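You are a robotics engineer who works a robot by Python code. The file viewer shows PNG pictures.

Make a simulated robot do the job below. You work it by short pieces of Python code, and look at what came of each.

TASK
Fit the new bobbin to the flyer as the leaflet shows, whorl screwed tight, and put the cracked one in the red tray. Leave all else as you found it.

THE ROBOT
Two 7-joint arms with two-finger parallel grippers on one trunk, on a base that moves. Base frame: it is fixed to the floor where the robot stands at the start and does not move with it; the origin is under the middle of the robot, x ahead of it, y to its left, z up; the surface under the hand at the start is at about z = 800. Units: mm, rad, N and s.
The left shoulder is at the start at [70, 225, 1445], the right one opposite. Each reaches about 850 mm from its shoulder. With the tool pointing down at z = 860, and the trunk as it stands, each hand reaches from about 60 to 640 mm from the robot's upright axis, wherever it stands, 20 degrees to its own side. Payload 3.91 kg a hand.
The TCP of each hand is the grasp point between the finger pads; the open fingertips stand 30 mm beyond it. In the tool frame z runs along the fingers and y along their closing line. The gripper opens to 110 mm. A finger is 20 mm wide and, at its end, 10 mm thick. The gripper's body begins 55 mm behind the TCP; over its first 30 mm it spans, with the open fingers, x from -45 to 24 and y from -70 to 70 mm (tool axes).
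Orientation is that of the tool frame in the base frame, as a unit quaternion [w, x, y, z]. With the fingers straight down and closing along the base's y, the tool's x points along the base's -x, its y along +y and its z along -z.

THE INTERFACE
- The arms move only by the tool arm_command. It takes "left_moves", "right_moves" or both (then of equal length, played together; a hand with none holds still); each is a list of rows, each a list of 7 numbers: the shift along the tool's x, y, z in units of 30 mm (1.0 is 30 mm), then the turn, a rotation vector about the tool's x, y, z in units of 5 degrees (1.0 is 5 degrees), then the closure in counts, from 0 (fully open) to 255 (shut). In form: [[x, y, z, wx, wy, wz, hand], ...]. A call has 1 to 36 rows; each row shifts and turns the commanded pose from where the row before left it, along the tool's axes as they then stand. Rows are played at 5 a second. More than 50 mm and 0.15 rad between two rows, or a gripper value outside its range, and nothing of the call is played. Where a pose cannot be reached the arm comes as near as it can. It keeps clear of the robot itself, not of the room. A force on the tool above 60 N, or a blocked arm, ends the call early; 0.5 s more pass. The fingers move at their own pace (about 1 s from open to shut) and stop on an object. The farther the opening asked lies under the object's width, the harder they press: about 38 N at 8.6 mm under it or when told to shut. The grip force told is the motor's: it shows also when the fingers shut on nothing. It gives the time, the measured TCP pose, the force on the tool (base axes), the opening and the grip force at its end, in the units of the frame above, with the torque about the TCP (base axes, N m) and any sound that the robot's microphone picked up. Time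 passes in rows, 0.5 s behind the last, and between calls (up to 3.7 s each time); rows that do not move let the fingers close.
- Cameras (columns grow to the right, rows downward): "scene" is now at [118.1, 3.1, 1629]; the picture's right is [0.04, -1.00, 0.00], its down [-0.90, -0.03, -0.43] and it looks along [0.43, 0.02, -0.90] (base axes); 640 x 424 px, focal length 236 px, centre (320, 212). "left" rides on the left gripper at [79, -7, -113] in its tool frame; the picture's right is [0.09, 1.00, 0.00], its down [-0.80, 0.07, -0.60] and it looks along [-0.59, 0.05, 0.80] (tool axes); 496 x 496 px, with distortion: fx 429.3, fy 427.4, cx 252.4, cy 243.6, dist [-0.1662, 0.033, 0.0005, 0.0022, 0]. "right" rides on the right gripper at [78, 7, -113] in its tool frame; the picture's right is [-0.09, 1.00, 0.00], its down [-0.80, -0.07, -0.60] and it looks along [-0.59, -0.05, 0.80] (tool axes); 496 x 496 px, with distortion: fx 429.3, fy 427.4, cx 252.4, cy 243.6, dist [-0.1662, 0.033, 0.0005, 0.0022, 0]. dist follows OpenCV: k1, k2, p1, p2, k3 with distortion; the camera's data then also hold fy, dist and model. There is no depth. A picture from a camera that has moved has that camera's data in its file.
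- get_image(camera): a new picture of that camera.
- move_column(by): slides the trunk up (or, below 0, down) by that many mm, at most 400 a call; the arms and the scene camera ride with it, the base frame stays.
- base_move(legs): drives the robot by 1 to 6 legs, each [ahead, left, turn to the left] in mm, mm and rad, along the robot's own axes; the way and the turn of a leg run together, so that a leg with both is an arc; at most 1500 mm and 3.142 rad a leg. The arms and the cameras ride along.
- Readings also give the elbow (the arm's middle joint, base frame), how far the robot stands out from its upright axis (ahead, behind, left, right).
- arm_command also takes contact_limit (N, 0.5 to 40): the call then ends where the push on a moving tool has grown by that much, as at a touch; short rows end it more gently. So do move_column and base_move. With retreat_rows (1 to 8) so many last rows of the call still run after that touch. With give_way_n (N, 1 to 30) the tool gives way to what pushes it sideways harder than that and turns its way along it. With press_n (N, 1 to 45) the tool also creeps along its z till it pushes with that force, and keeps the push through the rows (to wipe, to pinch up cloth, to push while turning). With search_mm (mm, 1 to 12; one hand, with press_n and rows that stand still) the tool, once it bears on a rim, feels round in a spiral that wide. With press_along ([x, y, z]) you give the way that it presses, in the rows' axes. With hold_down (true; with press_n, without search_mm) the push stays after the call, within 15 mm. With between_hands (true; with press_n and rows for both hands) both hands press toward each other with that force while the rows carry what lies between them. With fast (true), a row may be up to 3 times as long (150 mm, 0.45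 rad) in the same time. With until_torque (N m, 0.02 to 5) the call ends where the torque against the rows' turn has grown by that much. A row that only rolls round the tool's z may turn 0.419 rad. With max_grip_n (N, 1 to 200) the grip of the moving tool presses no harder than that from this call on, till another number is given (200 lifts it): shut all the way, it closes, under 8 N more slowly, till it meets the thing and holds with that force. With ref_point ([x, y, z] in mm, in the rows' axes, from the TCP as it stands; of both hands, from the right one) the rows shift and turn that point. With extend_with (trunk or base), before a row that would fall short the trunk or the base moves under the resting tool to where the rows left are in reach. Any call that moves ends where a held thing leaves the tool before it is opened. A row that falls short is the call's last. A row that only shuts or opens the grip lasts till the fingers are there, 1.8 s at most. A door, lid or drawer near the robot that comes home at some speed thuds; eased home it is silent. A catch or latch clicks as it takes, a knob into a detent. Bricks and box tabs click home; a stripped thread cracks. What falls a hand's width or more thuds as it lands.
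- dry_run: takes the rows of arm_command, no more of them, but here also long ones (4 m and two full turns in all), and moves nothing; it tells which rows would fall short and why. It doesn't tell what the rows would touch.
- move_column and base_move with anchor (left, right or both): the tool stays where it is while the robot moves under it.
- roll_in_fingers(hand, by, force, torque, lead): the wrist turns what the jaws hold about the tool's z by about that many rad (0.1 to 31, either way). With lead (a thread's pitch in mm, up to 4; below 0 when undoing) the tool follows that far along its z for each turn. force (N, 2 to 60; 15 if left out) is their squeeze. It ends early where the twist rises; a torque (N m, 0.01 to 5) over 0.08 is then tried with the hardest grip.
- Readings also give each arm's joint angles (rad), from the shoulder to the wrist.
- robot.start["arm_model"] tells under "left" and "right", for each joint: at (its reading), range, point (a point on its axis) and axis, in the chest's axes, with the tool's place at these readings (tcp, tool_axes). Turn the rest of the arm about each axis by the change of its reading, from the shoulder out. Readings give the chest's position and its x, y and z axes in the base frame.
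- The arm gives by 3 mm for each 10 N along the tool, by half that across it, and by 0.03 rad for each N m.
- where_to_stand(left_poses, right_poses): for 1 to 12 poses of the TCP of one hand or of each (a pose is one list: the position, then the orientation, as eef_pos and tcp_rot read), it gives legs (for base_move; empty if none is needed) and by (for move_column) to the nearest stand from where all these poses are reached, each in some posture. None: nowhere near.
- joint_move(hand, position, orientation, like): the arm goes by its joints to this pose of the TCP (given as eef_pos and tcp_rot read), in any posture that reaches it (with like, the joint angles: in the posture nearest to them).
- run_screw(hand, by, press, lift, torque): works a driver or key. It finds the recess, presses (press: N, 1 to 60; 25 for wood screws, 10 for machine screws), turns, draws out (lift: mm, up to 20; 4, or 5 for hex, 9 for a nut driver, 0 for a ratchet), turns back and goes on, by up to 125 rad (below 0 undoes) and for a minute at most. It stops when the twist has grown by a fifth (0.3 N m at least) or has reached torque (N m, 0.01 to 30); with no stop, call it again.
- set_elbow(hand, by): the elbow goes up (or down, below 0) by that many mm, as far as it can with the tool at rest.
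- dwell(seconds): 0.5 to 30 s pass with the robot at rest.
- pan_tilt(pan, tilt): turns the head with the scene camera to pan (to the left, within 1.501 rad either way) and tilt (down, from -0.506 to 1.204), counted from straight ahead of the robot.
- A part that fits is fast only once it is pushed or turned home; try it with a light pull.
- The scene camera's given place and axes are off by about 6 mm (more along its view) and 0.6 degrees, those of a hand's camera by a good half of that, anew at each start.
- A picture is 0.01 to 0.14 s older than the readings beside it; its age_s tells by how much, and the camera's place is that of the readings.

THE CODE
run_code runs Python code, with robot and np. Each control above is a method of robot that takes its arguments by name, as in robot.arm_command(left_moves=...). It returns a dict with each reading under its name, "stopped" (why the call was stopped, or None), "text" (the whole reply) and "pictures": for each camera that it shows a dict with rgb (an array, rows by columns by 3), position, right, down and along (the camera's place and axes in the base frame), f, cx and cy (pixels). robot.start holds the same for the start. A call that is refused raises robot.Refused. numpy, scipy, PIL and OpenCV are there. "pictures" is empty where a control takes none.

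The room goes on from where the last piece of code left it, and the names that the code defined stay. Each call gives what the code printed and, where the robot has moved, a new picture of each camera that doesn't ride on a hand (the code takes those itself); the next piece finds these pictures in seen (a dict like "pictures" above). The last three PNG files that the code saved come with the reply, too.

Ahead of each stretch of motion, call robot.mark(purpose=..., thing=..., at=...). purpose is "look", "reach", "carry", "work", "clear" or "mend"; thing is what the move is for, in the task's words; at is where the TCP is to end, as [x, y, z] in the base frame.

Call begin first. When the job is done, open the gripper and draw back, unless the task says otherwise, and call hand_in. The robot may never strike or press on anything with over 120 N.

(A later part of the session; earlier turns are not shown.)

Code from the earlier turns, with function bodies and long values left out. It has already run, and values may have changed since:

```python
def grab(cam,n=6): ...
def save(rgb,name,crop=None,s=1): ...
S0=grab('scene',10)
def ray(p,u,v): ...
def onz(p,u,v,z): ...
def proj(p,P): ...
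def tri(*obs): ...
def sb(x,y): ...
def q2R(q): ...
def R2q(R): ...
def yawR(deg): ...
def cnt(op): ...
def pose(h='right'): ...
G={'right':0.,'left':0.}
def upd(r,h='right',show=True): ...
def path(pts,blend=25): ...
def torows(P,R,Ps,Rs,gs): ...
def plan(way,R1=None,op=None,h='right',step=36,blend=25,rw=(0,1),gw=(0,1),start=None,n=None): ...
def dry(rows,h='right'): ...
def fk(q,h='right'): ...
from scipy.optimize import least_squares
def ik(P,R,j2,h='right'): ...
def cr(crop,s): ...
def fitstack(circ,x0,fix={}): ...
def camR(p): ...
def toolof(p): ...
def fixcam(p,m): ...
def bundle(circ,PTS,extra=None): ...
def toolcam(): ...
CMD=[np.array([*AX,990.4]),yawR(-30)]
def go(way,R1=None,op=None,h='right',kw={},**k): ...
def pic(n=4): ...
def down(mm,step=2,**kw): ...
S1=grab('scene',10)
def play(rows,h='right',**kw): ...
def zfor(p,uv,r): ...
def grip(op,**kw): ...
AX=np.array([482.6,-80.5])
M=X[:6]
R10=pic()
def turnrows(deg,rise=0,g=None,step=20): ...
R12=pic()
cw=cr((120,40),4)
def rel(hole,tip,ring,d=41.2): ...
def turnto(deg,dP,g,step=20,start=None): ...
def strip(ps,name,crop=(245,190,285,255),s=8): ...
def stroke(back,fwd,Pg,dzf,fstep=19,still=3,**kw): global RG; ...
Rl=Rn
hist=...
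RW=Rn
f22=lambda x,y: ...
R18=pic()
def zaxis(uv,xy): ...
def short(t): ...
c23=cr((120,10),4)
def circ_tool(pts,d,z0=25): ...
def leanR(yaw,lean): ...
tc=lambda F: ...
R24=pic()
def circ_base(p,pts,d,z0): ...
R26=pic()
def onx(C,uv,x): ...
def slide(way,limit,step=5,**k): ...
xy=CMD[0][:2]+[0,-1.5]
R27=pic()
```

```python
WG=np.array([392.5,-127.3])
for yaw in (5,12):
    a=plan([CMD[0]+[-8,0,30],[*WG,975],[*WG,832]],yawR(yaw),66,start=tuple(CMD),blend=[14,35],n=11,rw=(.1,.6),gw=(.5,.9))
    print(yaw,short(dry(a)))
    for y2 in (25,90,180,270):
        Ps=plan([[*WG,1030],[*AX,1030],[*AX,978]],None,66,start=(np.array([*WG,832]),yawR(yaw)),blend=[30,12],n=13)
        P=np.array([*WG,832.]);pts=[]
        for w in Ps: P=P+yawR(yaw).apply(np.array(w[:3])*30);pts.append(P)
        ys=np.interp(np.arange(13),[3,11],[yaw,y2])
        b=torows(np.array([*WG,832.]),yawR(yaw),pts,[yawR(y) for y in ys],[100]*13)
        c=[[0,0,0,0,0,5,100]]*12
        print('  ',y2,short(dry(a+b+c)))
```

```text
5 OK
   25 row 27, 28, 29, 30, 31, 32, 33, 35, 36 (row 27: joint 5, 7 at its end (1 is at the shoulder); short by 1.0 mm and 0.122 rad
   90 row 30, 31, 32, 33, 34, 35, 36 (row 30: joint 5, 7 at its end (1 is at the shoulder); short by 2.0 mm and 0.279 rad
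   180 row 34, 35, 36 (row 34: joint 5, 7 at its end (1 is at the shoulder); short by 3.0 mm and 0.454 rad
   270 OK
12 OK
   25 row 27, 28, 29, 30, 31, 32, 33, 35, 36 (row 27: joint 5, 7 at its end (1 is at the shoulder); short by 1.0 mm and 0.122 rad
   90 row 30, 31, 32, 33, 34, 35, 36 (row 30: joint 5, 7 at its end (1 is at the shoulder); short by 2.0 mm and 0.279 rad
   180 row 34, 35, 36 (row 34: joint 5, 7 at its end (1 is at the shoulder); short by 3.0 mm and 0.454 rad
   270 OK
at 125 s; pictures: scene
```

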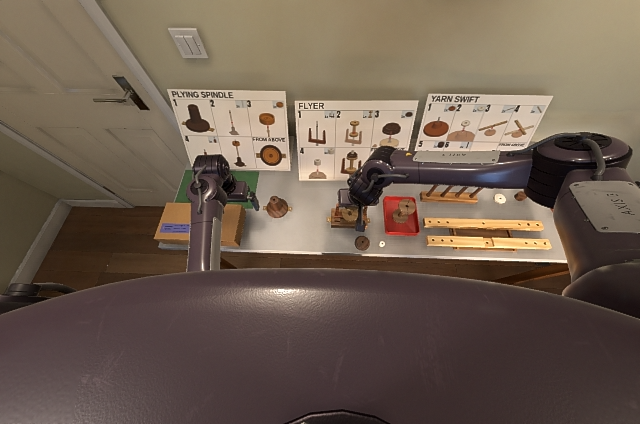

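```python
robot.mark(purpose='clear',thing='new bobbin',at=list(CMD[0]))
r=grip(69)
R28=pic();save(R28['rgb'],'b.png',(120,0,400,300),3)
robot.mark(purpose='reach',thing='whorl',at=[*WG,832])
r=go([CMD[0]+[-8,0,32],[*WG,978],[*WG,852]],yawR(5),66,blend=[14,35],n=14,rw=(.1,.55),gw=(.5,.6));print(r['right_joint angles'])
R29=pic();save(R29['rgb'],'a.png',(120,40,400,280),4)
```

```text
t 125.5 stop: None | pos [476.4 -81.4 954.9] yaw/tilts [  5.16 -17.66   1.85] F [0.8, -0.5, -0.2] T [-0.01, 0.02, -0.02] open 68.6 grip 0.1
{'left_mean force': [0.25, 0.14, 0.08], 'right_mean force': [0.01, -0.03, -0.49], "right joints allow a turn about the tool's z of": [3.316, -5.934]}
cmd [475.5 -81.3 953.3] reading-cmd [ 0.9 -0.1  1.6]
camera pose [475.52 -81.21 956.83] [  5.34 -17.6    1.98] mean [475.96 -81.31 955.87]
t 128.7 stop: None | pos [ 392.6 -126.7  854.4] yaw/tilts [4.93 0.46 0.09] F [-0.3, 0.5, -1.0] T [0.05, 0.0, 0.02] open 65.7 grip 0.2
{"right joints allow a turn about the tool's z of": [3.491, -5.76]}
cmd [ 392.5 -127.3  852. ] reading-cmd [0.1 0.6 2.4]
[1.03, 0.454, -1.937, 1.36, -0.873, -0.349, 2.356]
camera pose [ 391.42 -127.74  855.36] [4.84 0.4  0.08] mean [ 392.01 -127.22  854.88]
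at 129 s; pictures: scene, b.png, a.png
```

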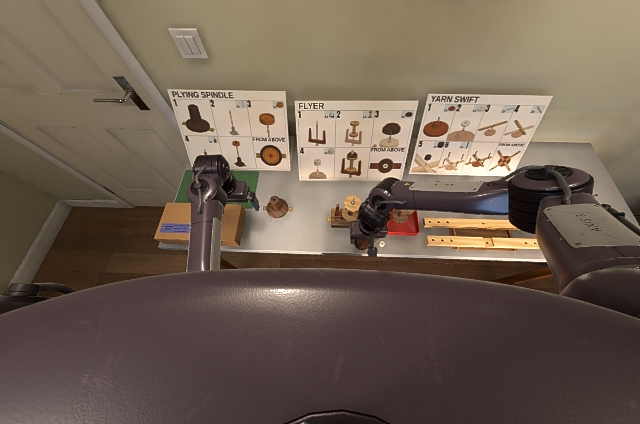

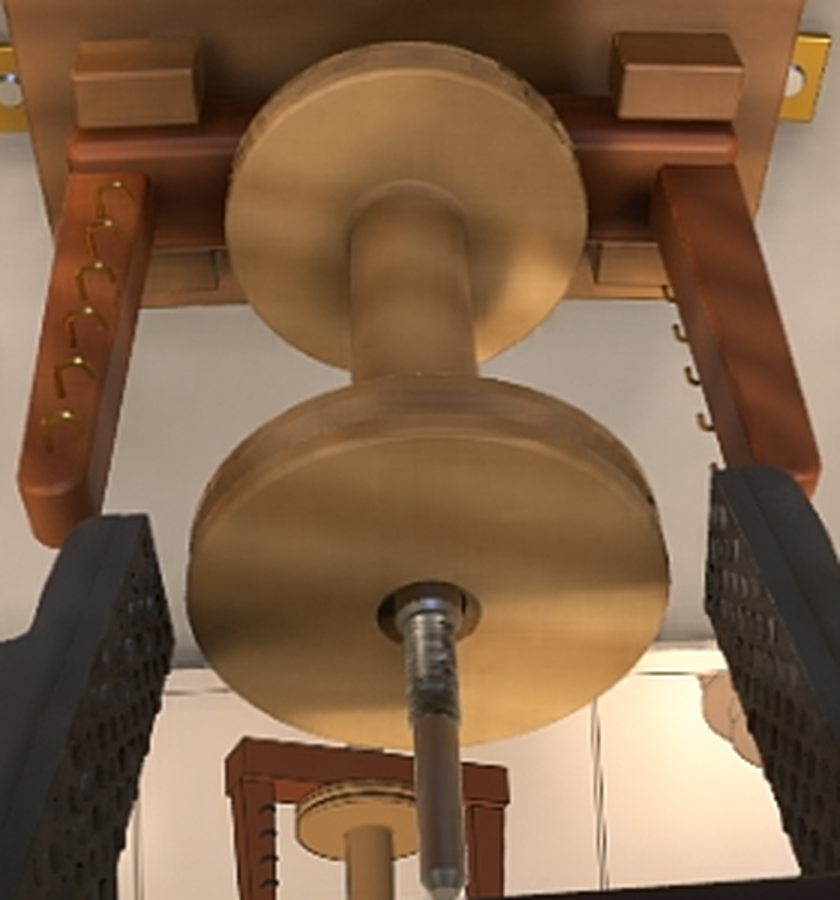

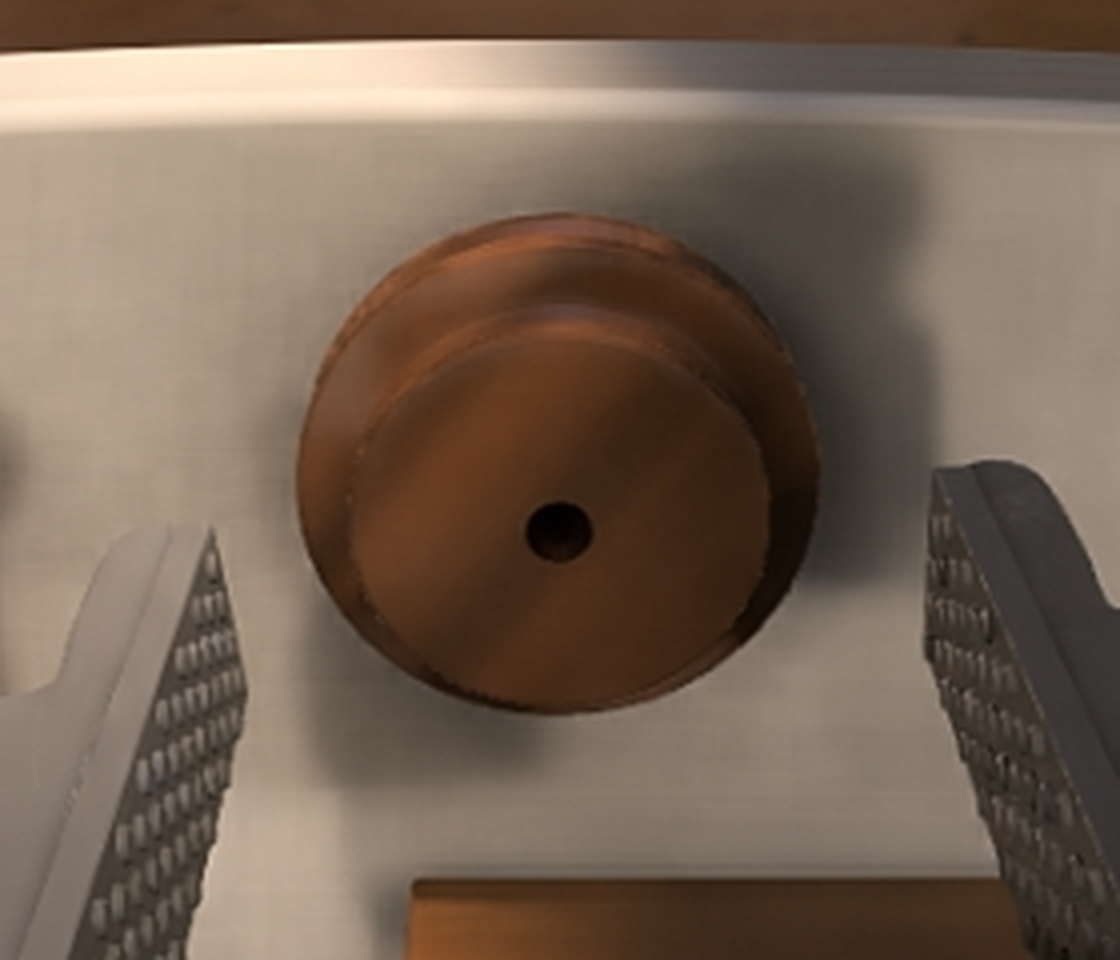

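```python
h=onz(toolcam(),*cw(559,532),38.9);print(h,circ_tool([cw(*p) for p in [(560,245),(400,300),(297,480),(375,635),(560,714),(740,635),(819,470),(720,298)]],53.6,45))
print('earlier',onz(toolcam(),*cw(578,674),15.7))
tg=CMD[0]+R29['R'].apply([h[0],h[1],0]);tg[2]=CMD[0][2]-23.3
r=go([tg],None,63,n=4)
r=grip(0,max_grip_n=30)
R30=pic();save(R30['rgb'],'a.png',(120,40,400,280),4)
```

```text
[ 0.93 -1.37 38.9 ] (array([ 0.46, -1.4 , 48.12]), np.float64(0.4228418448024404))
earlier [-1.46 -0.03 15.7 ]
t 130.3 stop: None | pos [ 391.7 -127.6  830. ] yaw/tilts [4.93 0.47 0.21] F [0.2, -0.7, -0.5] T [0.01, -0.02, -0.02] open 62.6 grip 0.1
{"right joints allow a turn about the tool's z of": [3.316, -5.76]}
cmd [ 391.68 -128.74  828.7 ] reading-cmd [0.02 1.14 1.3 ]
t 131.6 stop: None | pos [ 392.1 -128.3  832.1] yaw/tilts [4.93 0.24 0.33] F [-0.2, -0.8, 2.6] T [-0.02, -0.01, 0.01] open 52.5 grip 29.4
{'left_mean force': [0.12, 0.07, 0.22], 'right_mean force': [0.37, -0.01, 1.15], "right joints allow a turn about the tool's z of": [3.316, -5.76]}
cmd [ 391.68 -128.74  828.7 ] reading-cmd [0.42 0.44 3.4 ]
camera pose [ 391.53 -128.02  832.89] [4.96 0.3  0.26] mean [ 391.81 -128.16  832.5 ]
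at 132 s; pictures: scene, a.png
```

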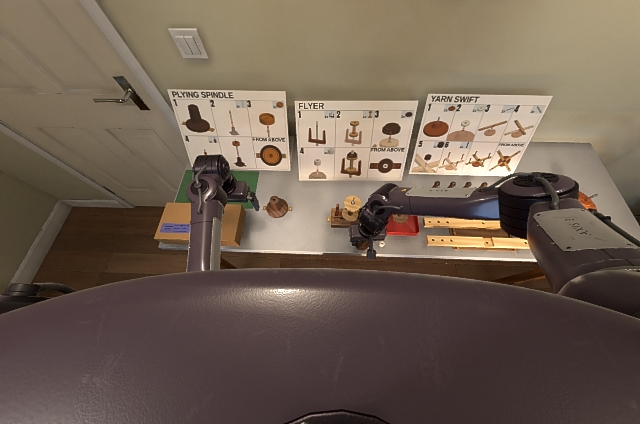

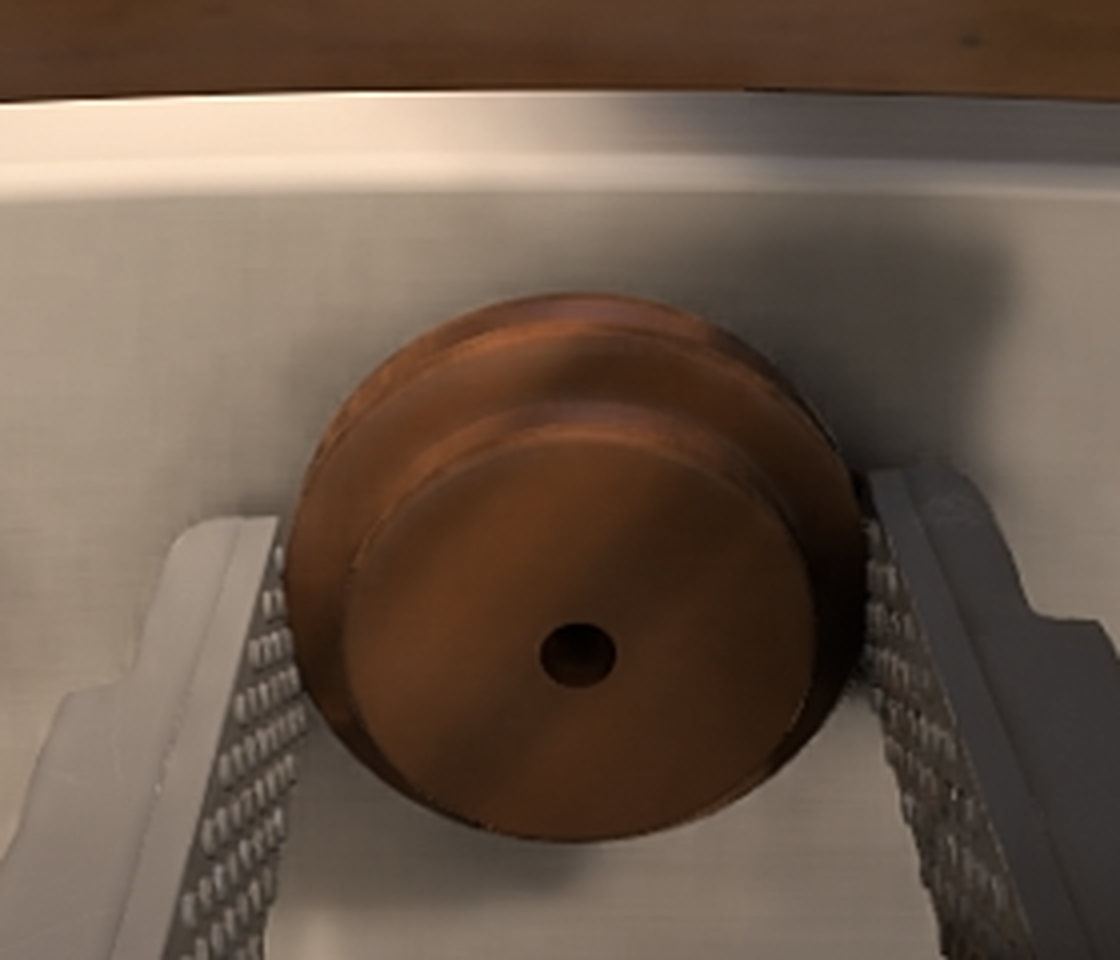

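```python
c28=cr((120,0),3);C=fixcam(R28,M)
print('tip',onz(C,*c28(441,886),977.5),'shoulder',onz(C,*c28(429,612),940))
C=fixcam(R18,M);print('tip earlier',onz(C,*cw(574,953),977.5),onz(C,*cw(566,673),939))
robot.mark(purpose='carry',thing='whorl, onto the flyer spindle',at=[482,-81,979])
r=go([[*CMD[0][:2],1030],[482,-81.2,1032],[482,-81.2,1017]],yawR(95),blend=[45,12],n=20,rw=(.2,.97));print(r['right_joint angles'])
R31=pic();save(R31['rgb'],'a.png',(120,10,400,270),4)
```

```text
tip [480.53 -81.52 977.5 ] shoulder [481.19 -81.21 940.  ]
tip earlier [482.01 -80.95 977.5 ] [482.37 -81.07 939.  ]
t 136.1 stop: None | pos [ 484.3  -81.4 1019. ] yaw/tilts [94.78  0.26  0.39] F [-1.3, 0.4, 0.1] T [0.01, -0.01, 0.03] open 52.5 grip 30.0
{"right joints allow a turn about the tool's z of": [2.094, -4.363]}
cmd [ 482.   -81.2 1017. ] reading-cmd [ 2.3 -0.2  2. ]
[1.499, 0.337, -2.012, 1.459, -1.094, -0.014, 1.049]
camera pose [ 483.63  -81.51 1020.5 ] [94.88  0.21  0.3 ] mean [ 483.96  -81.45 1019.75]
at 136 s; pictures: scene, a.png
```

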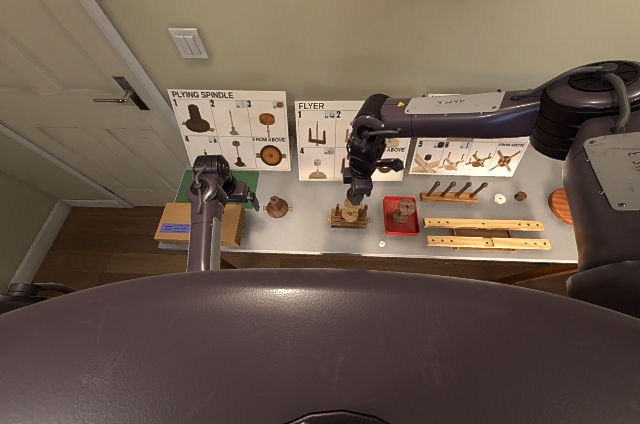

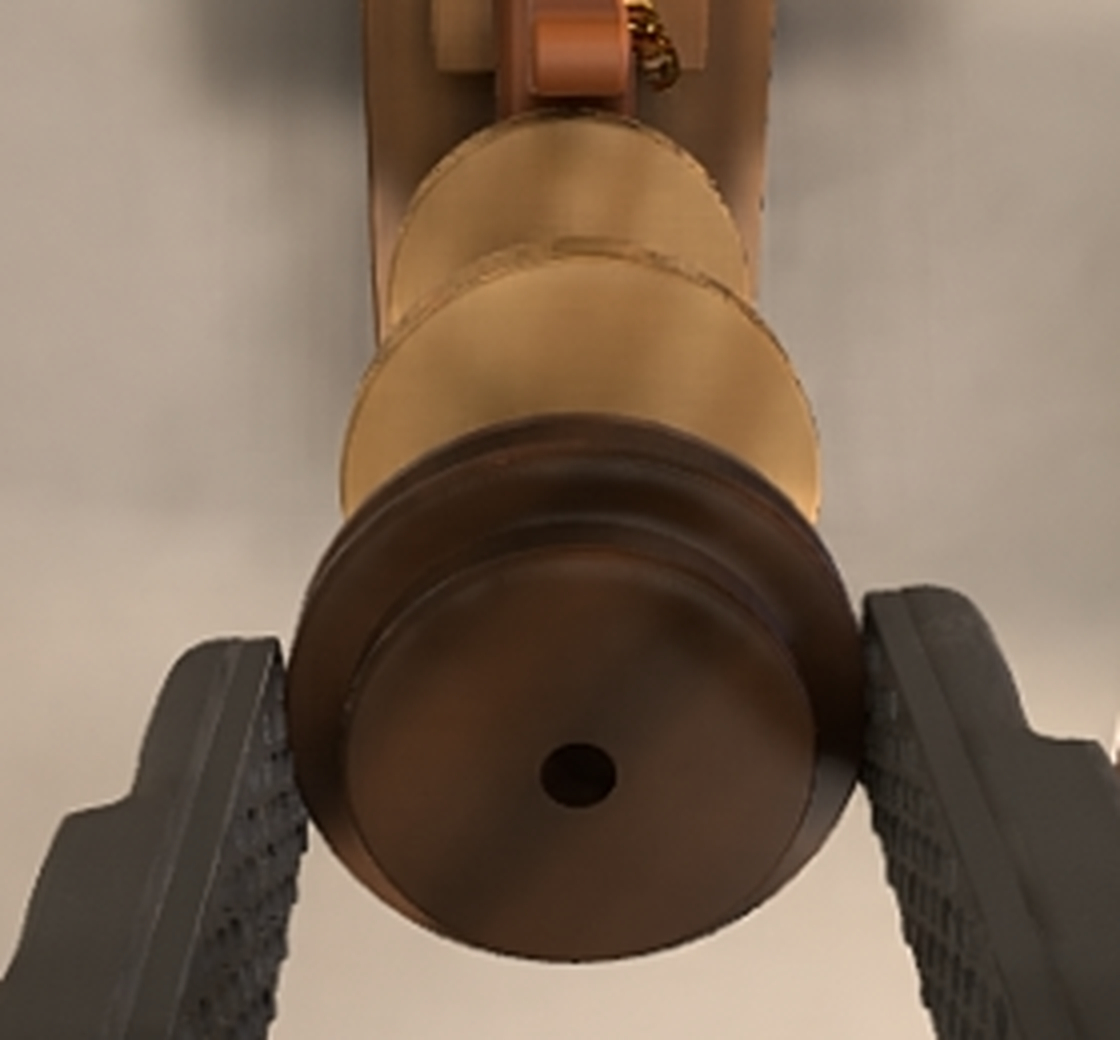

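```python
C=fixcam(R31,M)
ptsT=[c23(*p) for p in [(582,255),(480,280),(395,350),(342,470),(342,505),(690,278),(770,345),(820,465),(819,510)]]
ptsL=[c23(*p) for p in [(570,118),(470,150),(408,225),(389,300),(670,146),(733,220),(750,285)]]
print(circ_base(R31,ptsT,57.5,938),circ_base(R31,ptsL,57.5,856))
def circ_z(p,pts,z):
    C=fixcam(p,M);Q=np.array([onz(C,u,w,z)[:2] for u,w in pts])
    return least_squares(lambda v:np.linalg.norm(Q-v[:2],axis=1)-v[2],[482,-81,28]).x
print(circ_z(R31,ptsT,938),circ_z(R31,ptsL,855.5))
print('bore',onz(C,*c23(578,775),R31['tcp'][2]-16))
```

```text
(array([482.07, -81.62, 939.16]), np.float64(0.24086633213532166)) (array([482.04, -81.94, 858.65]), np.float64(0.17589584215050758))
[482.03 -81.15  28.92] [481.97 -81.03  29.08]
bore [ 483.84  -81.72 1003.75]
at 136 s; pictures: none, as the robot has not moved
```

```python
xy=CMD[0][:2]+[-1.7,0.3]
r=slide([[*xy,1013.5],[*xy,1003],[*xy,982],[*xy,972]],3,step=[2,2,4,1.5])
R32=pic();save(R32['rgb'],'a.png',(120,40,400,280),4);strip([R10,Rl,hist[0],RW,R32],'c.png',(250,190,280,260),10)
```

```text
t 139.6 stop: stopped in row 15 (right hand): the force on the tool changed by as much as was asked; the commanded pose now lies on the row's line, as far along as the tool got | pos [481.4 -82.  987.9] yaw/tilts [94.78  0.18  0.48] F [-0.2, 0.3, 0.1] T [0.05, -0.01, -0.03] open 52.5 grip 29.6
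{"right joints allow a turn about the tool's z of": [2.269, -4.363], 'stopped in row 15 (right hand)': "the force on the tool changed by as much as was asked; the commanded pose now lies on the row's line, as far along as the tool got"}
cmd [480.3 -80.9 985.9]
camera pose [483.09 -82.95 988.82] [94.89  0.22  0.38] mean [482.25 -82.47 988.36]
at 140 s; pictures: scene, a.png, c.png
```

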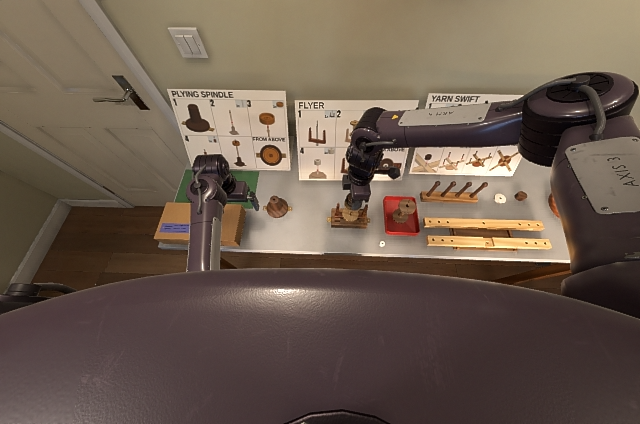

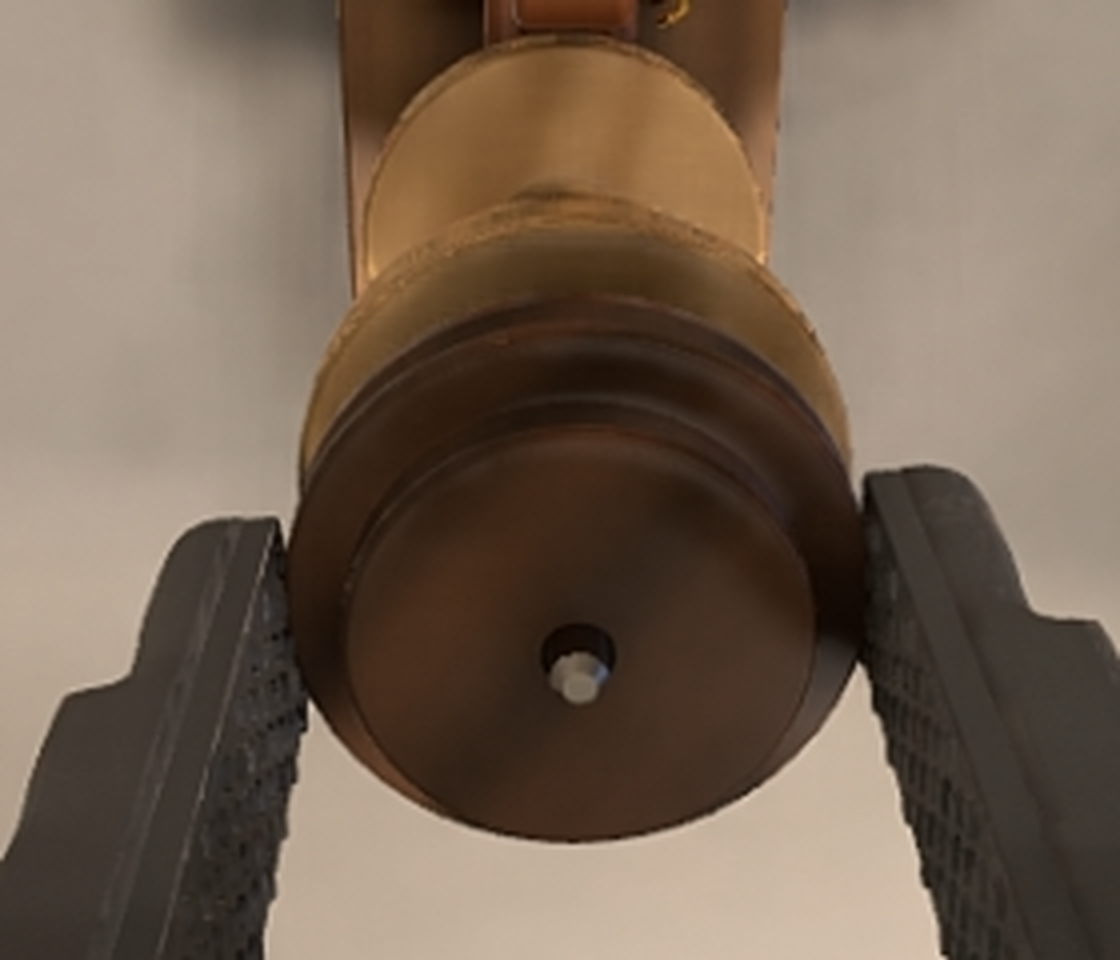

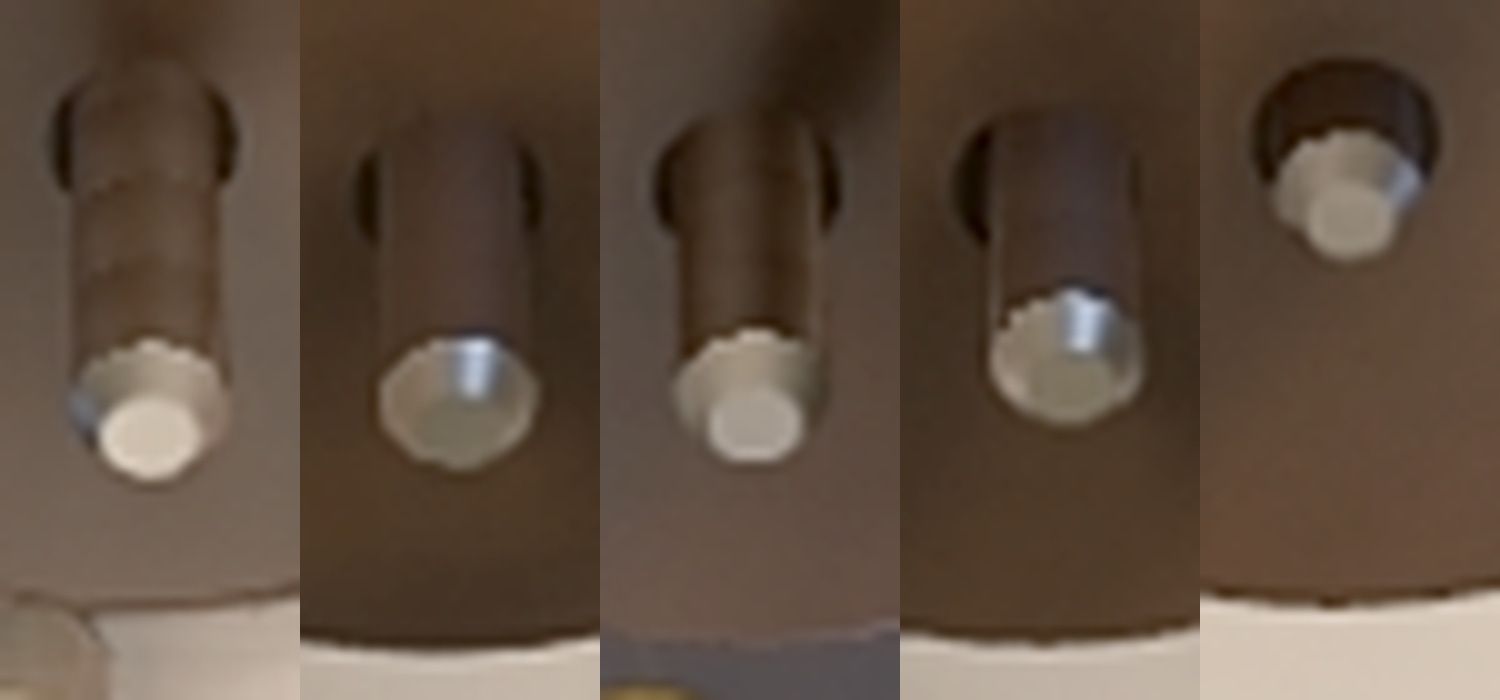

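```python
C=fixcam(R32,M)
ptsT=[cw(*p) for p in [(575,222),(460,250),(350,335),(302,460),(690,247),(800,335),(850,450)]]
ptsL=[cw(*p) for p in [(565,44),(450,82),(385,160),(366,240),(680,80),(742,155),(762,235)]]
print(circ_z(R32,ptsT,938.3),circ_z(R32,ptsL,856),circ_base(R32,ptsT,57.6,938))
print('bore',onz(C,*cw(578,655),R32['tcp'][2]-16),'tip',[onz(C,*cw(580,688),z) for z in (976.5,977.5,978.5)])
print(circ_z(R31,[c23(*p) for p in [(582,255),(480,280),(395,350),(342,470),(342,505),(690,278),(770,345),(820,465),(819,510)]],938.3))
save(R32['rgb'],'a.png',(160,0,380,140),5);save(R31['rgb'],'b.png',(160,0,380,140),5)
```

```text
[481.72 -81.99  28.83] [481.68 -81.74  28.77] (array([481.73, -82.09, 938.52]), np.float64(0.2036395470151238))
bore [482.12 -82.72 972.36] tip [array([482.02, -81.89, 976.5 ]), array([482.05, -82.53, 977.5 ]), array([482.09, -83.17, 978.5 ])]
[482.04 -81.27  28.87]
at 140 s; pictures: a.png, b.png
```

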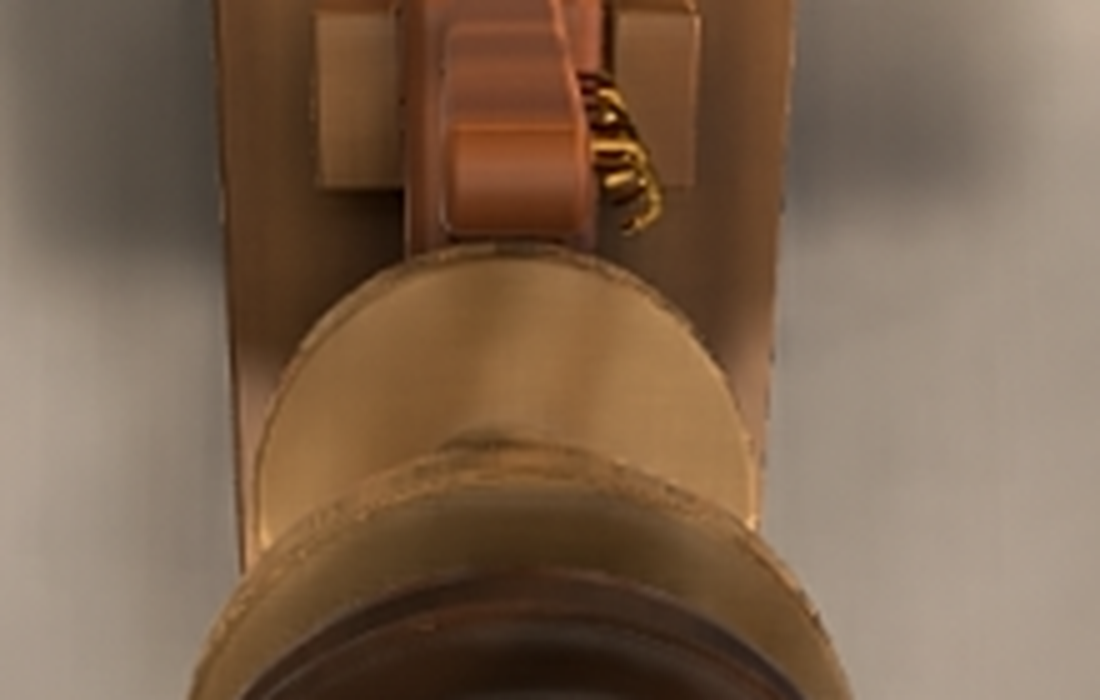

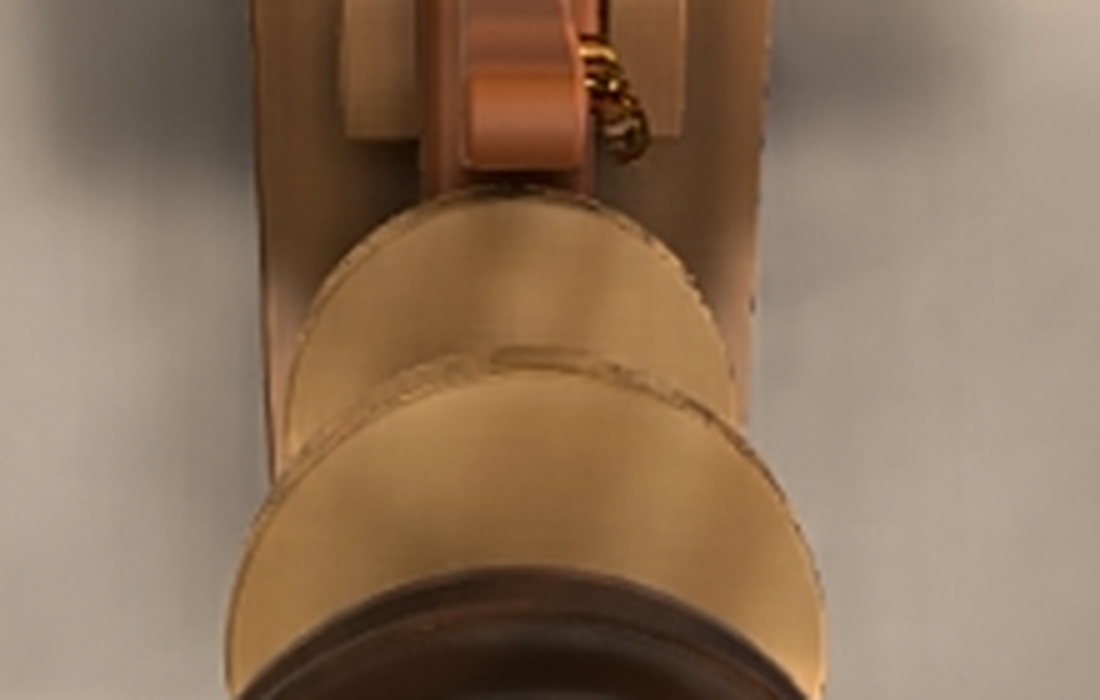

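```python
xy=CMD[0][:2]+[-.2,0.8]
r=slide([[*xy,CMD[0][2]-.05],[*xy,CMD[0][2]-2],[*xy,973]],4,step=[.5,.7,1.5])
R33=pic();save(R33['rgb'],'a.png',(120,40,400,280),4);strip([R10,hist[0],RW,R32,R33],'c.png',(250,190,280,260),10)
```

```text
t 142.6 stop: stopped in row 12 (right hand): the force on the tool changed by as much as was asked; the commanded pose now lies on the row's line, as far along as the tool got | pos [482.6 -80.4 977.1] yaw/tilts [94.78  0.26  0.39] F [0.0, 1.0, -0.8] T [-0.02, 0.03, -0.02] open 52.5 grip 29.8
{"right joints allow a turn about the tool's z of": [2.269, -4.363], 'stopped in row 12 (right hand)': "the force on the tool changed by as much as was asked; the commanded pose now lies on the row's line, as far along as the tool got"}
cmd [480.1 -80.1 975.1]
camera pose [481.84 -81.63 979.13] [94.84  0.38  0.38] mean [482.22 -81.02 978.11]
at 143 s; pictures: scene, a.png, c.png
```

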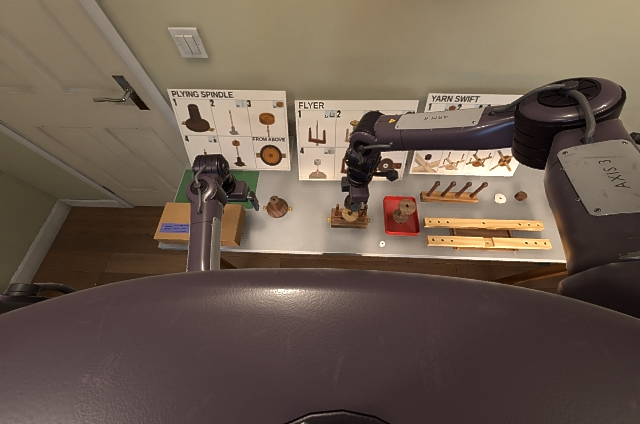

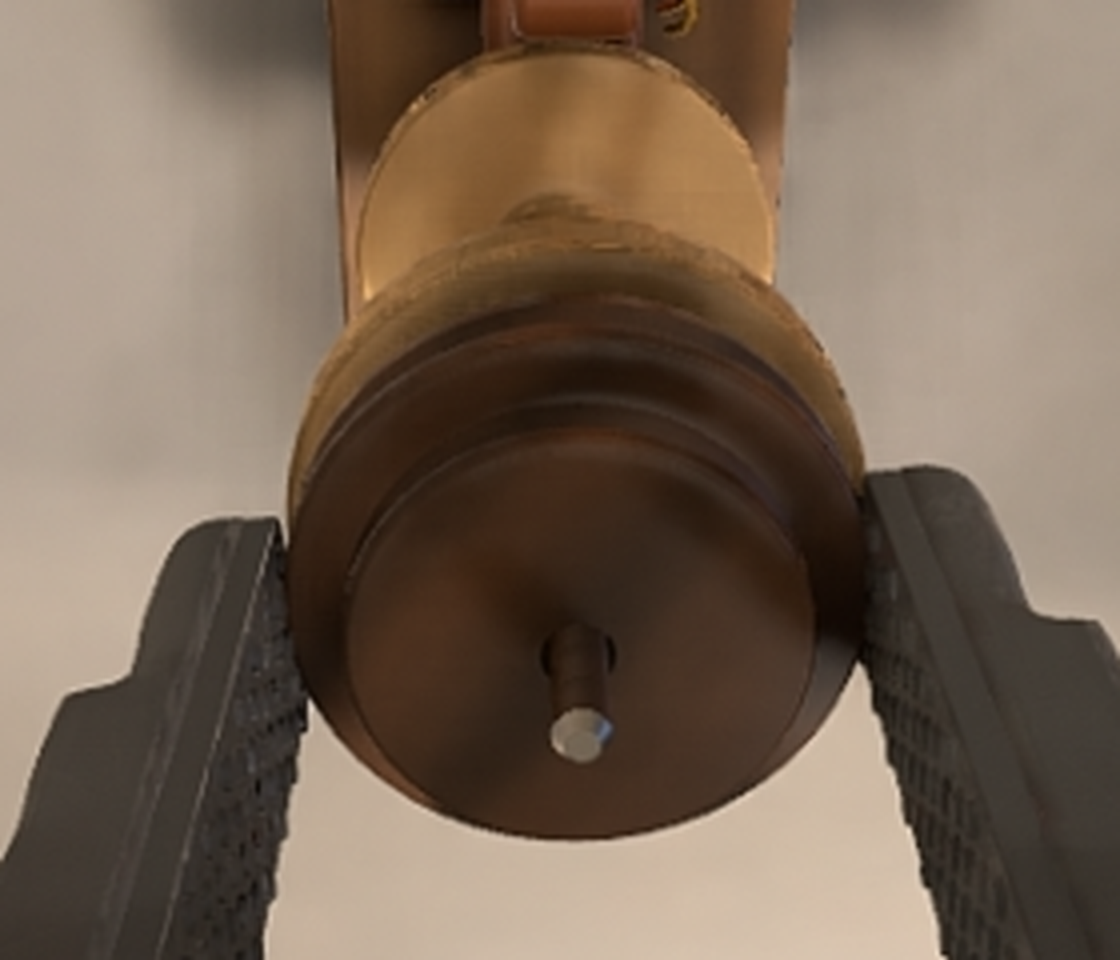

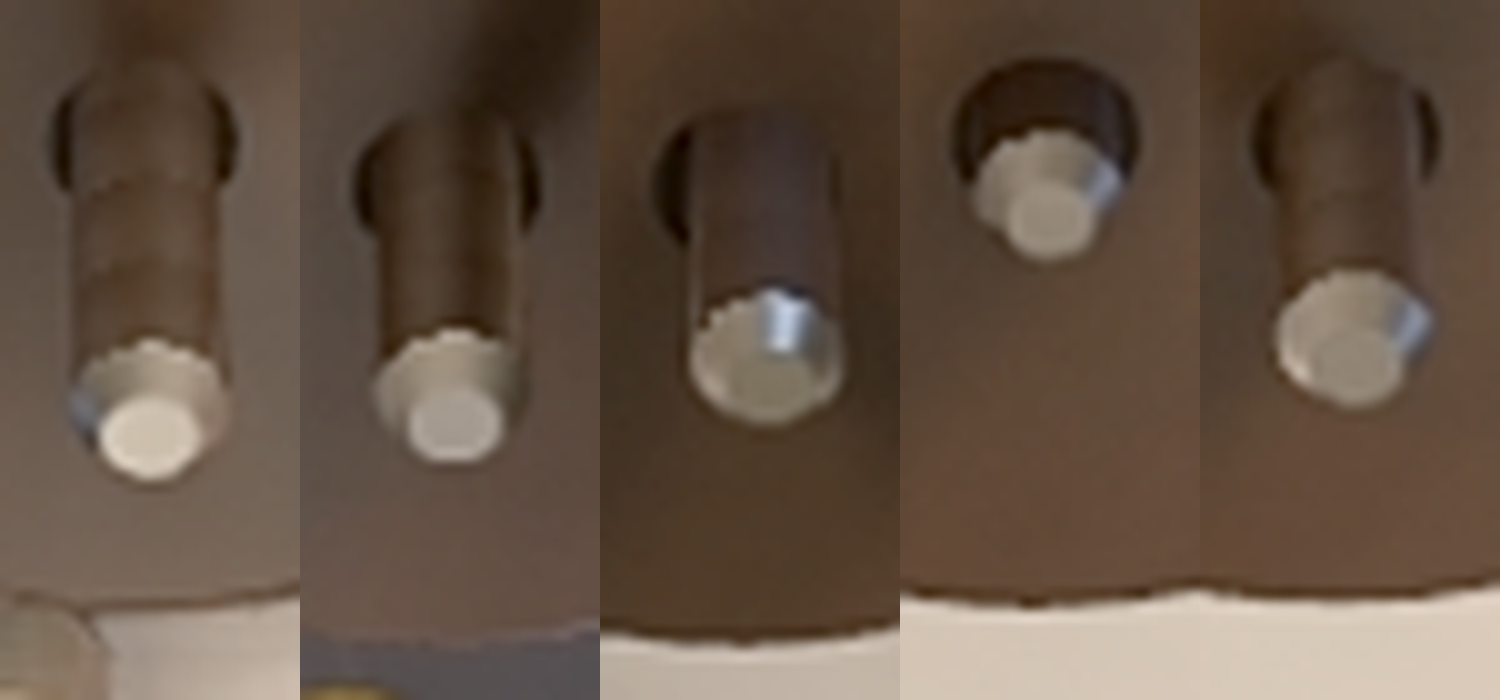

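```python
Z0=CMD[0][2];XY=CMD[0][:2].copy();ON=0
robot.mark(purpose='work',thing='whorl, screw on',at=[482.2,-81,973.5])
rows=turnrows(-110,-(110/360*1.25+1.0),255,step=14);t=dry(rows);assert t=='every row is in reach',t
r=play(rows+[[0,0,0,0,0,0,255]]*2,until_torque=0.25);ON+=110
R34=pic();print(r['right_joint angles'])
save(R34['rgb'],'a.png',(120,40,400,280),4);strip([R10,R33,R34],'c.png',(250,190,280,260),10)
o=cnt(61)
for deg in (300,320):
    print(deg,dry(turnrows(deg,0,o,step=23)+turnrows(-deg,-1,o,step=23)))
```

```text
t 145.0 stop: None | pos [482.6 -80.7 976.9] yaw/tilts [-15.06   0.44   0.17] F [0.3, -0.2, 0.9] T [-0.01, -0.01, -0.01] open 52.5 grip 29.5
{'left_mean force': [-0.14, 0.25, 0.04], 'right_mean force': [0.42, -0.48, -0.1], "right joints allow a turn about the tool's z of": [0.349, -6.283]}
cmd [480.1  -80.1  973.72] reading-cmd [ 2.5  -0.6   3.18]
camera pose [482.1  -79.75 978.51] [-15.11   0.34   0.32] mean [482.35 -80.23 977.71]
[1.18, 0.36, -1.656, 1.3, -1.25, -0.286, 2.744]
300 every row is in reach
320 every row is in reach
at 145 s; pictures: scene, a.png, c.png
```

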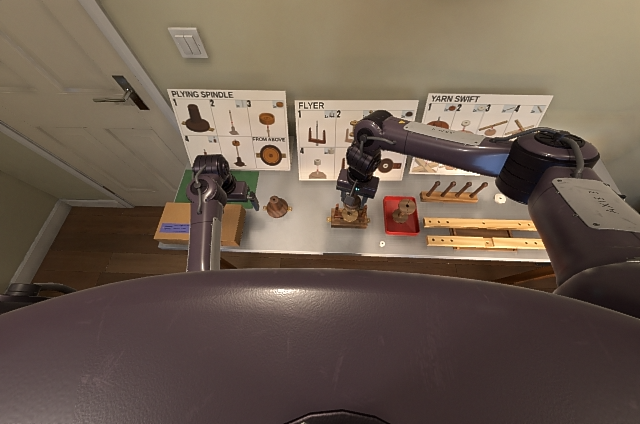

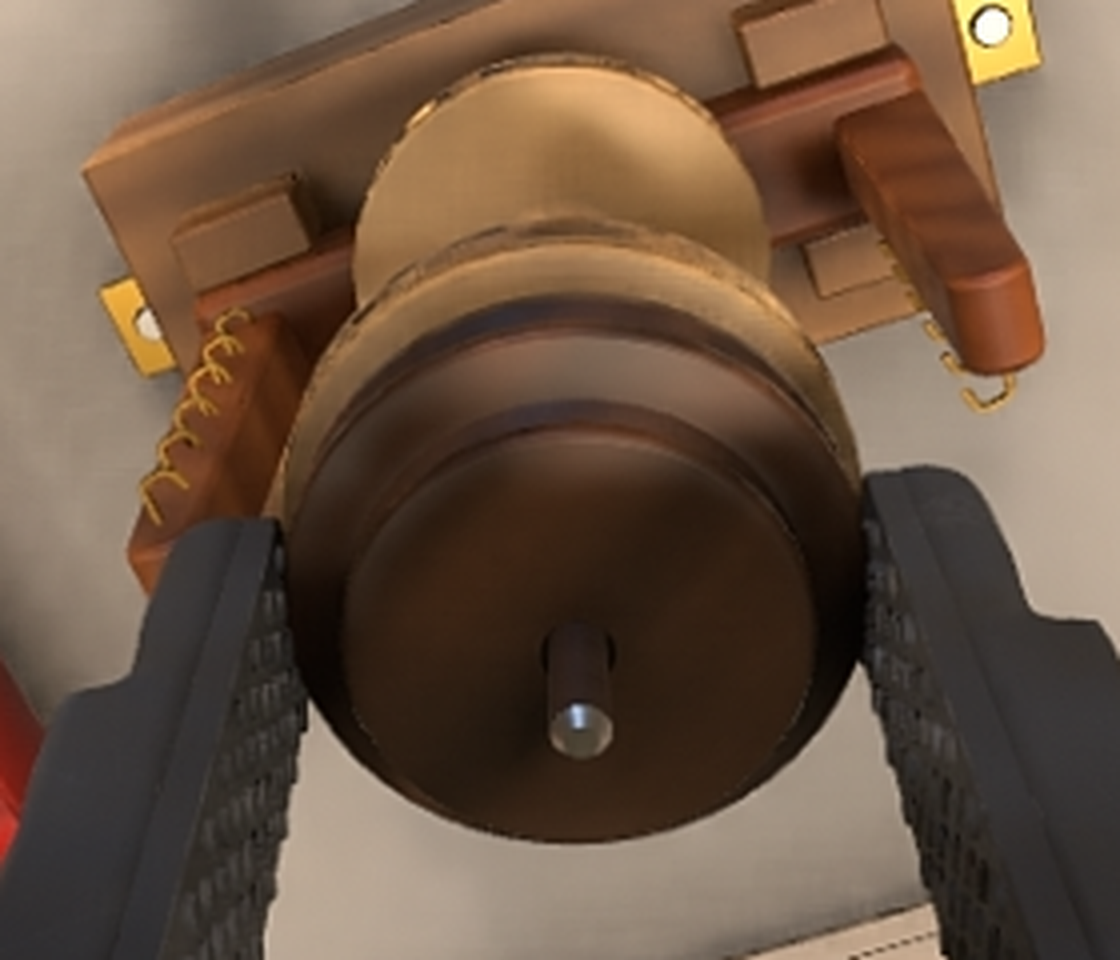

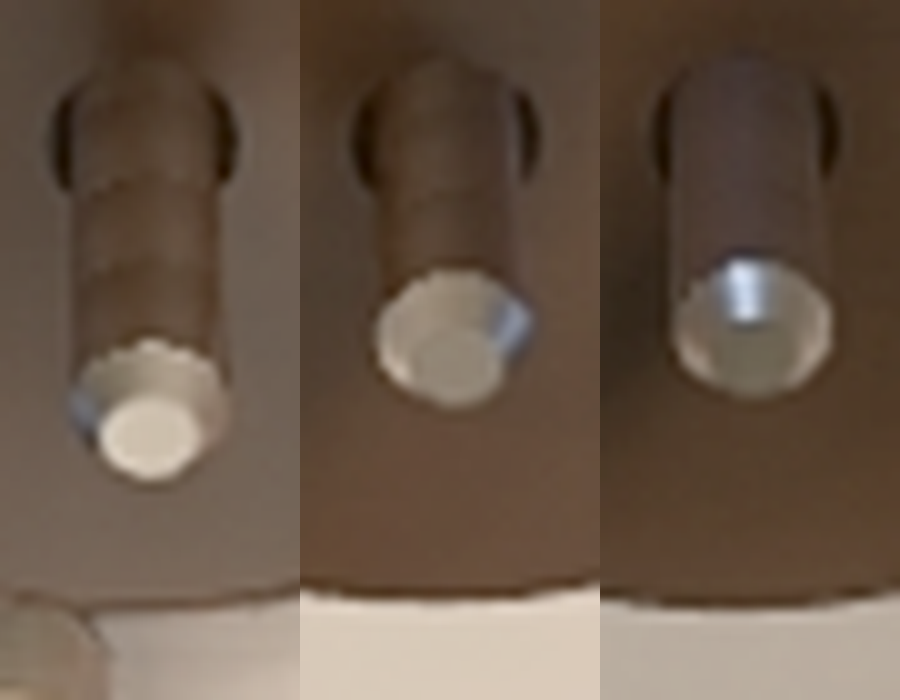

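```python
def stroke_on(back,fwd,Pg,dz,fstep=19,**kw):
    o=cnt(61)
    a=[[0,0,0,0,0,0,o]]+turnto(back,np.array(Pg)-CMD[0],o,step=22.5)+[[0,0,0,0,0,0,255]]
    t=dry(a);assert t=='every row is in reach',t
    r=play(a)
    if r['stopped']: return r
    global RG;RG=pic(3)
    b=turnrows(-fwd,-dz,255,step=fstep)+[[0,0,0,0,0,0,255]]*2
    t=dry(b);assert t=='every row is in reach',t
    return play(b,**kw)
r=stroke_on(310,310,[*XY,CMD[0][2]-.3],310/360*1.25,until_torque=0.25,press_n=4);ON+=310
R35=pic();save(RG['rgb'],'a.png',(120,40,400,280),3);save(R35['rgb'],'b.png',(120,40,400,280),3);strip([R10,R34,RG,R35],'c.png',(250,190,280,260),10)
```

```text
t 150.8 stop: None | pos [482.7 -80.4 976.9] yaw/tilts [-65.09   0.41  -0.01] F [0.1, -0.3, 0.2] T [0.0, 0.03, 0.0] open 52.2 grip 26.6
{"right joints allow a turn about the tool's z of": [5.76, -0.873]}
cmd [480.1  -80.1  973.42] reading-cmd [ 2.6  -0.3   3.48]
camera pose [480.44 -80.27 977.28] [-65.13   0.51   0.23] mean [481.57 -80.33 977.09]
t 155.6 stop: None | pos [482.1 -80.  976.7] yaw/tilts [-15.29   0.34   0.05] F [0.5, 1.1, 3.0] T [-0.04, -0.02, -0.04] open 52.1 grip 26.9
{'left_mean force': [-0.06, -0.06, 0.32], 'right_mean force': [1.17, -0.46, 4.51], "right joints allow a turn about the tool's z of": [0.349, -6.283]}
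cmd [480.1 -80.1 976.7] reading-cmd [2.  0.1 0. ]
camera pose [481.95 -80.61 976.13] [-15.21   0.35   0.05] mean [482.02 -80.31 976.42]
at 156 s; pictures: scene, a.png, b.png, c.png
```

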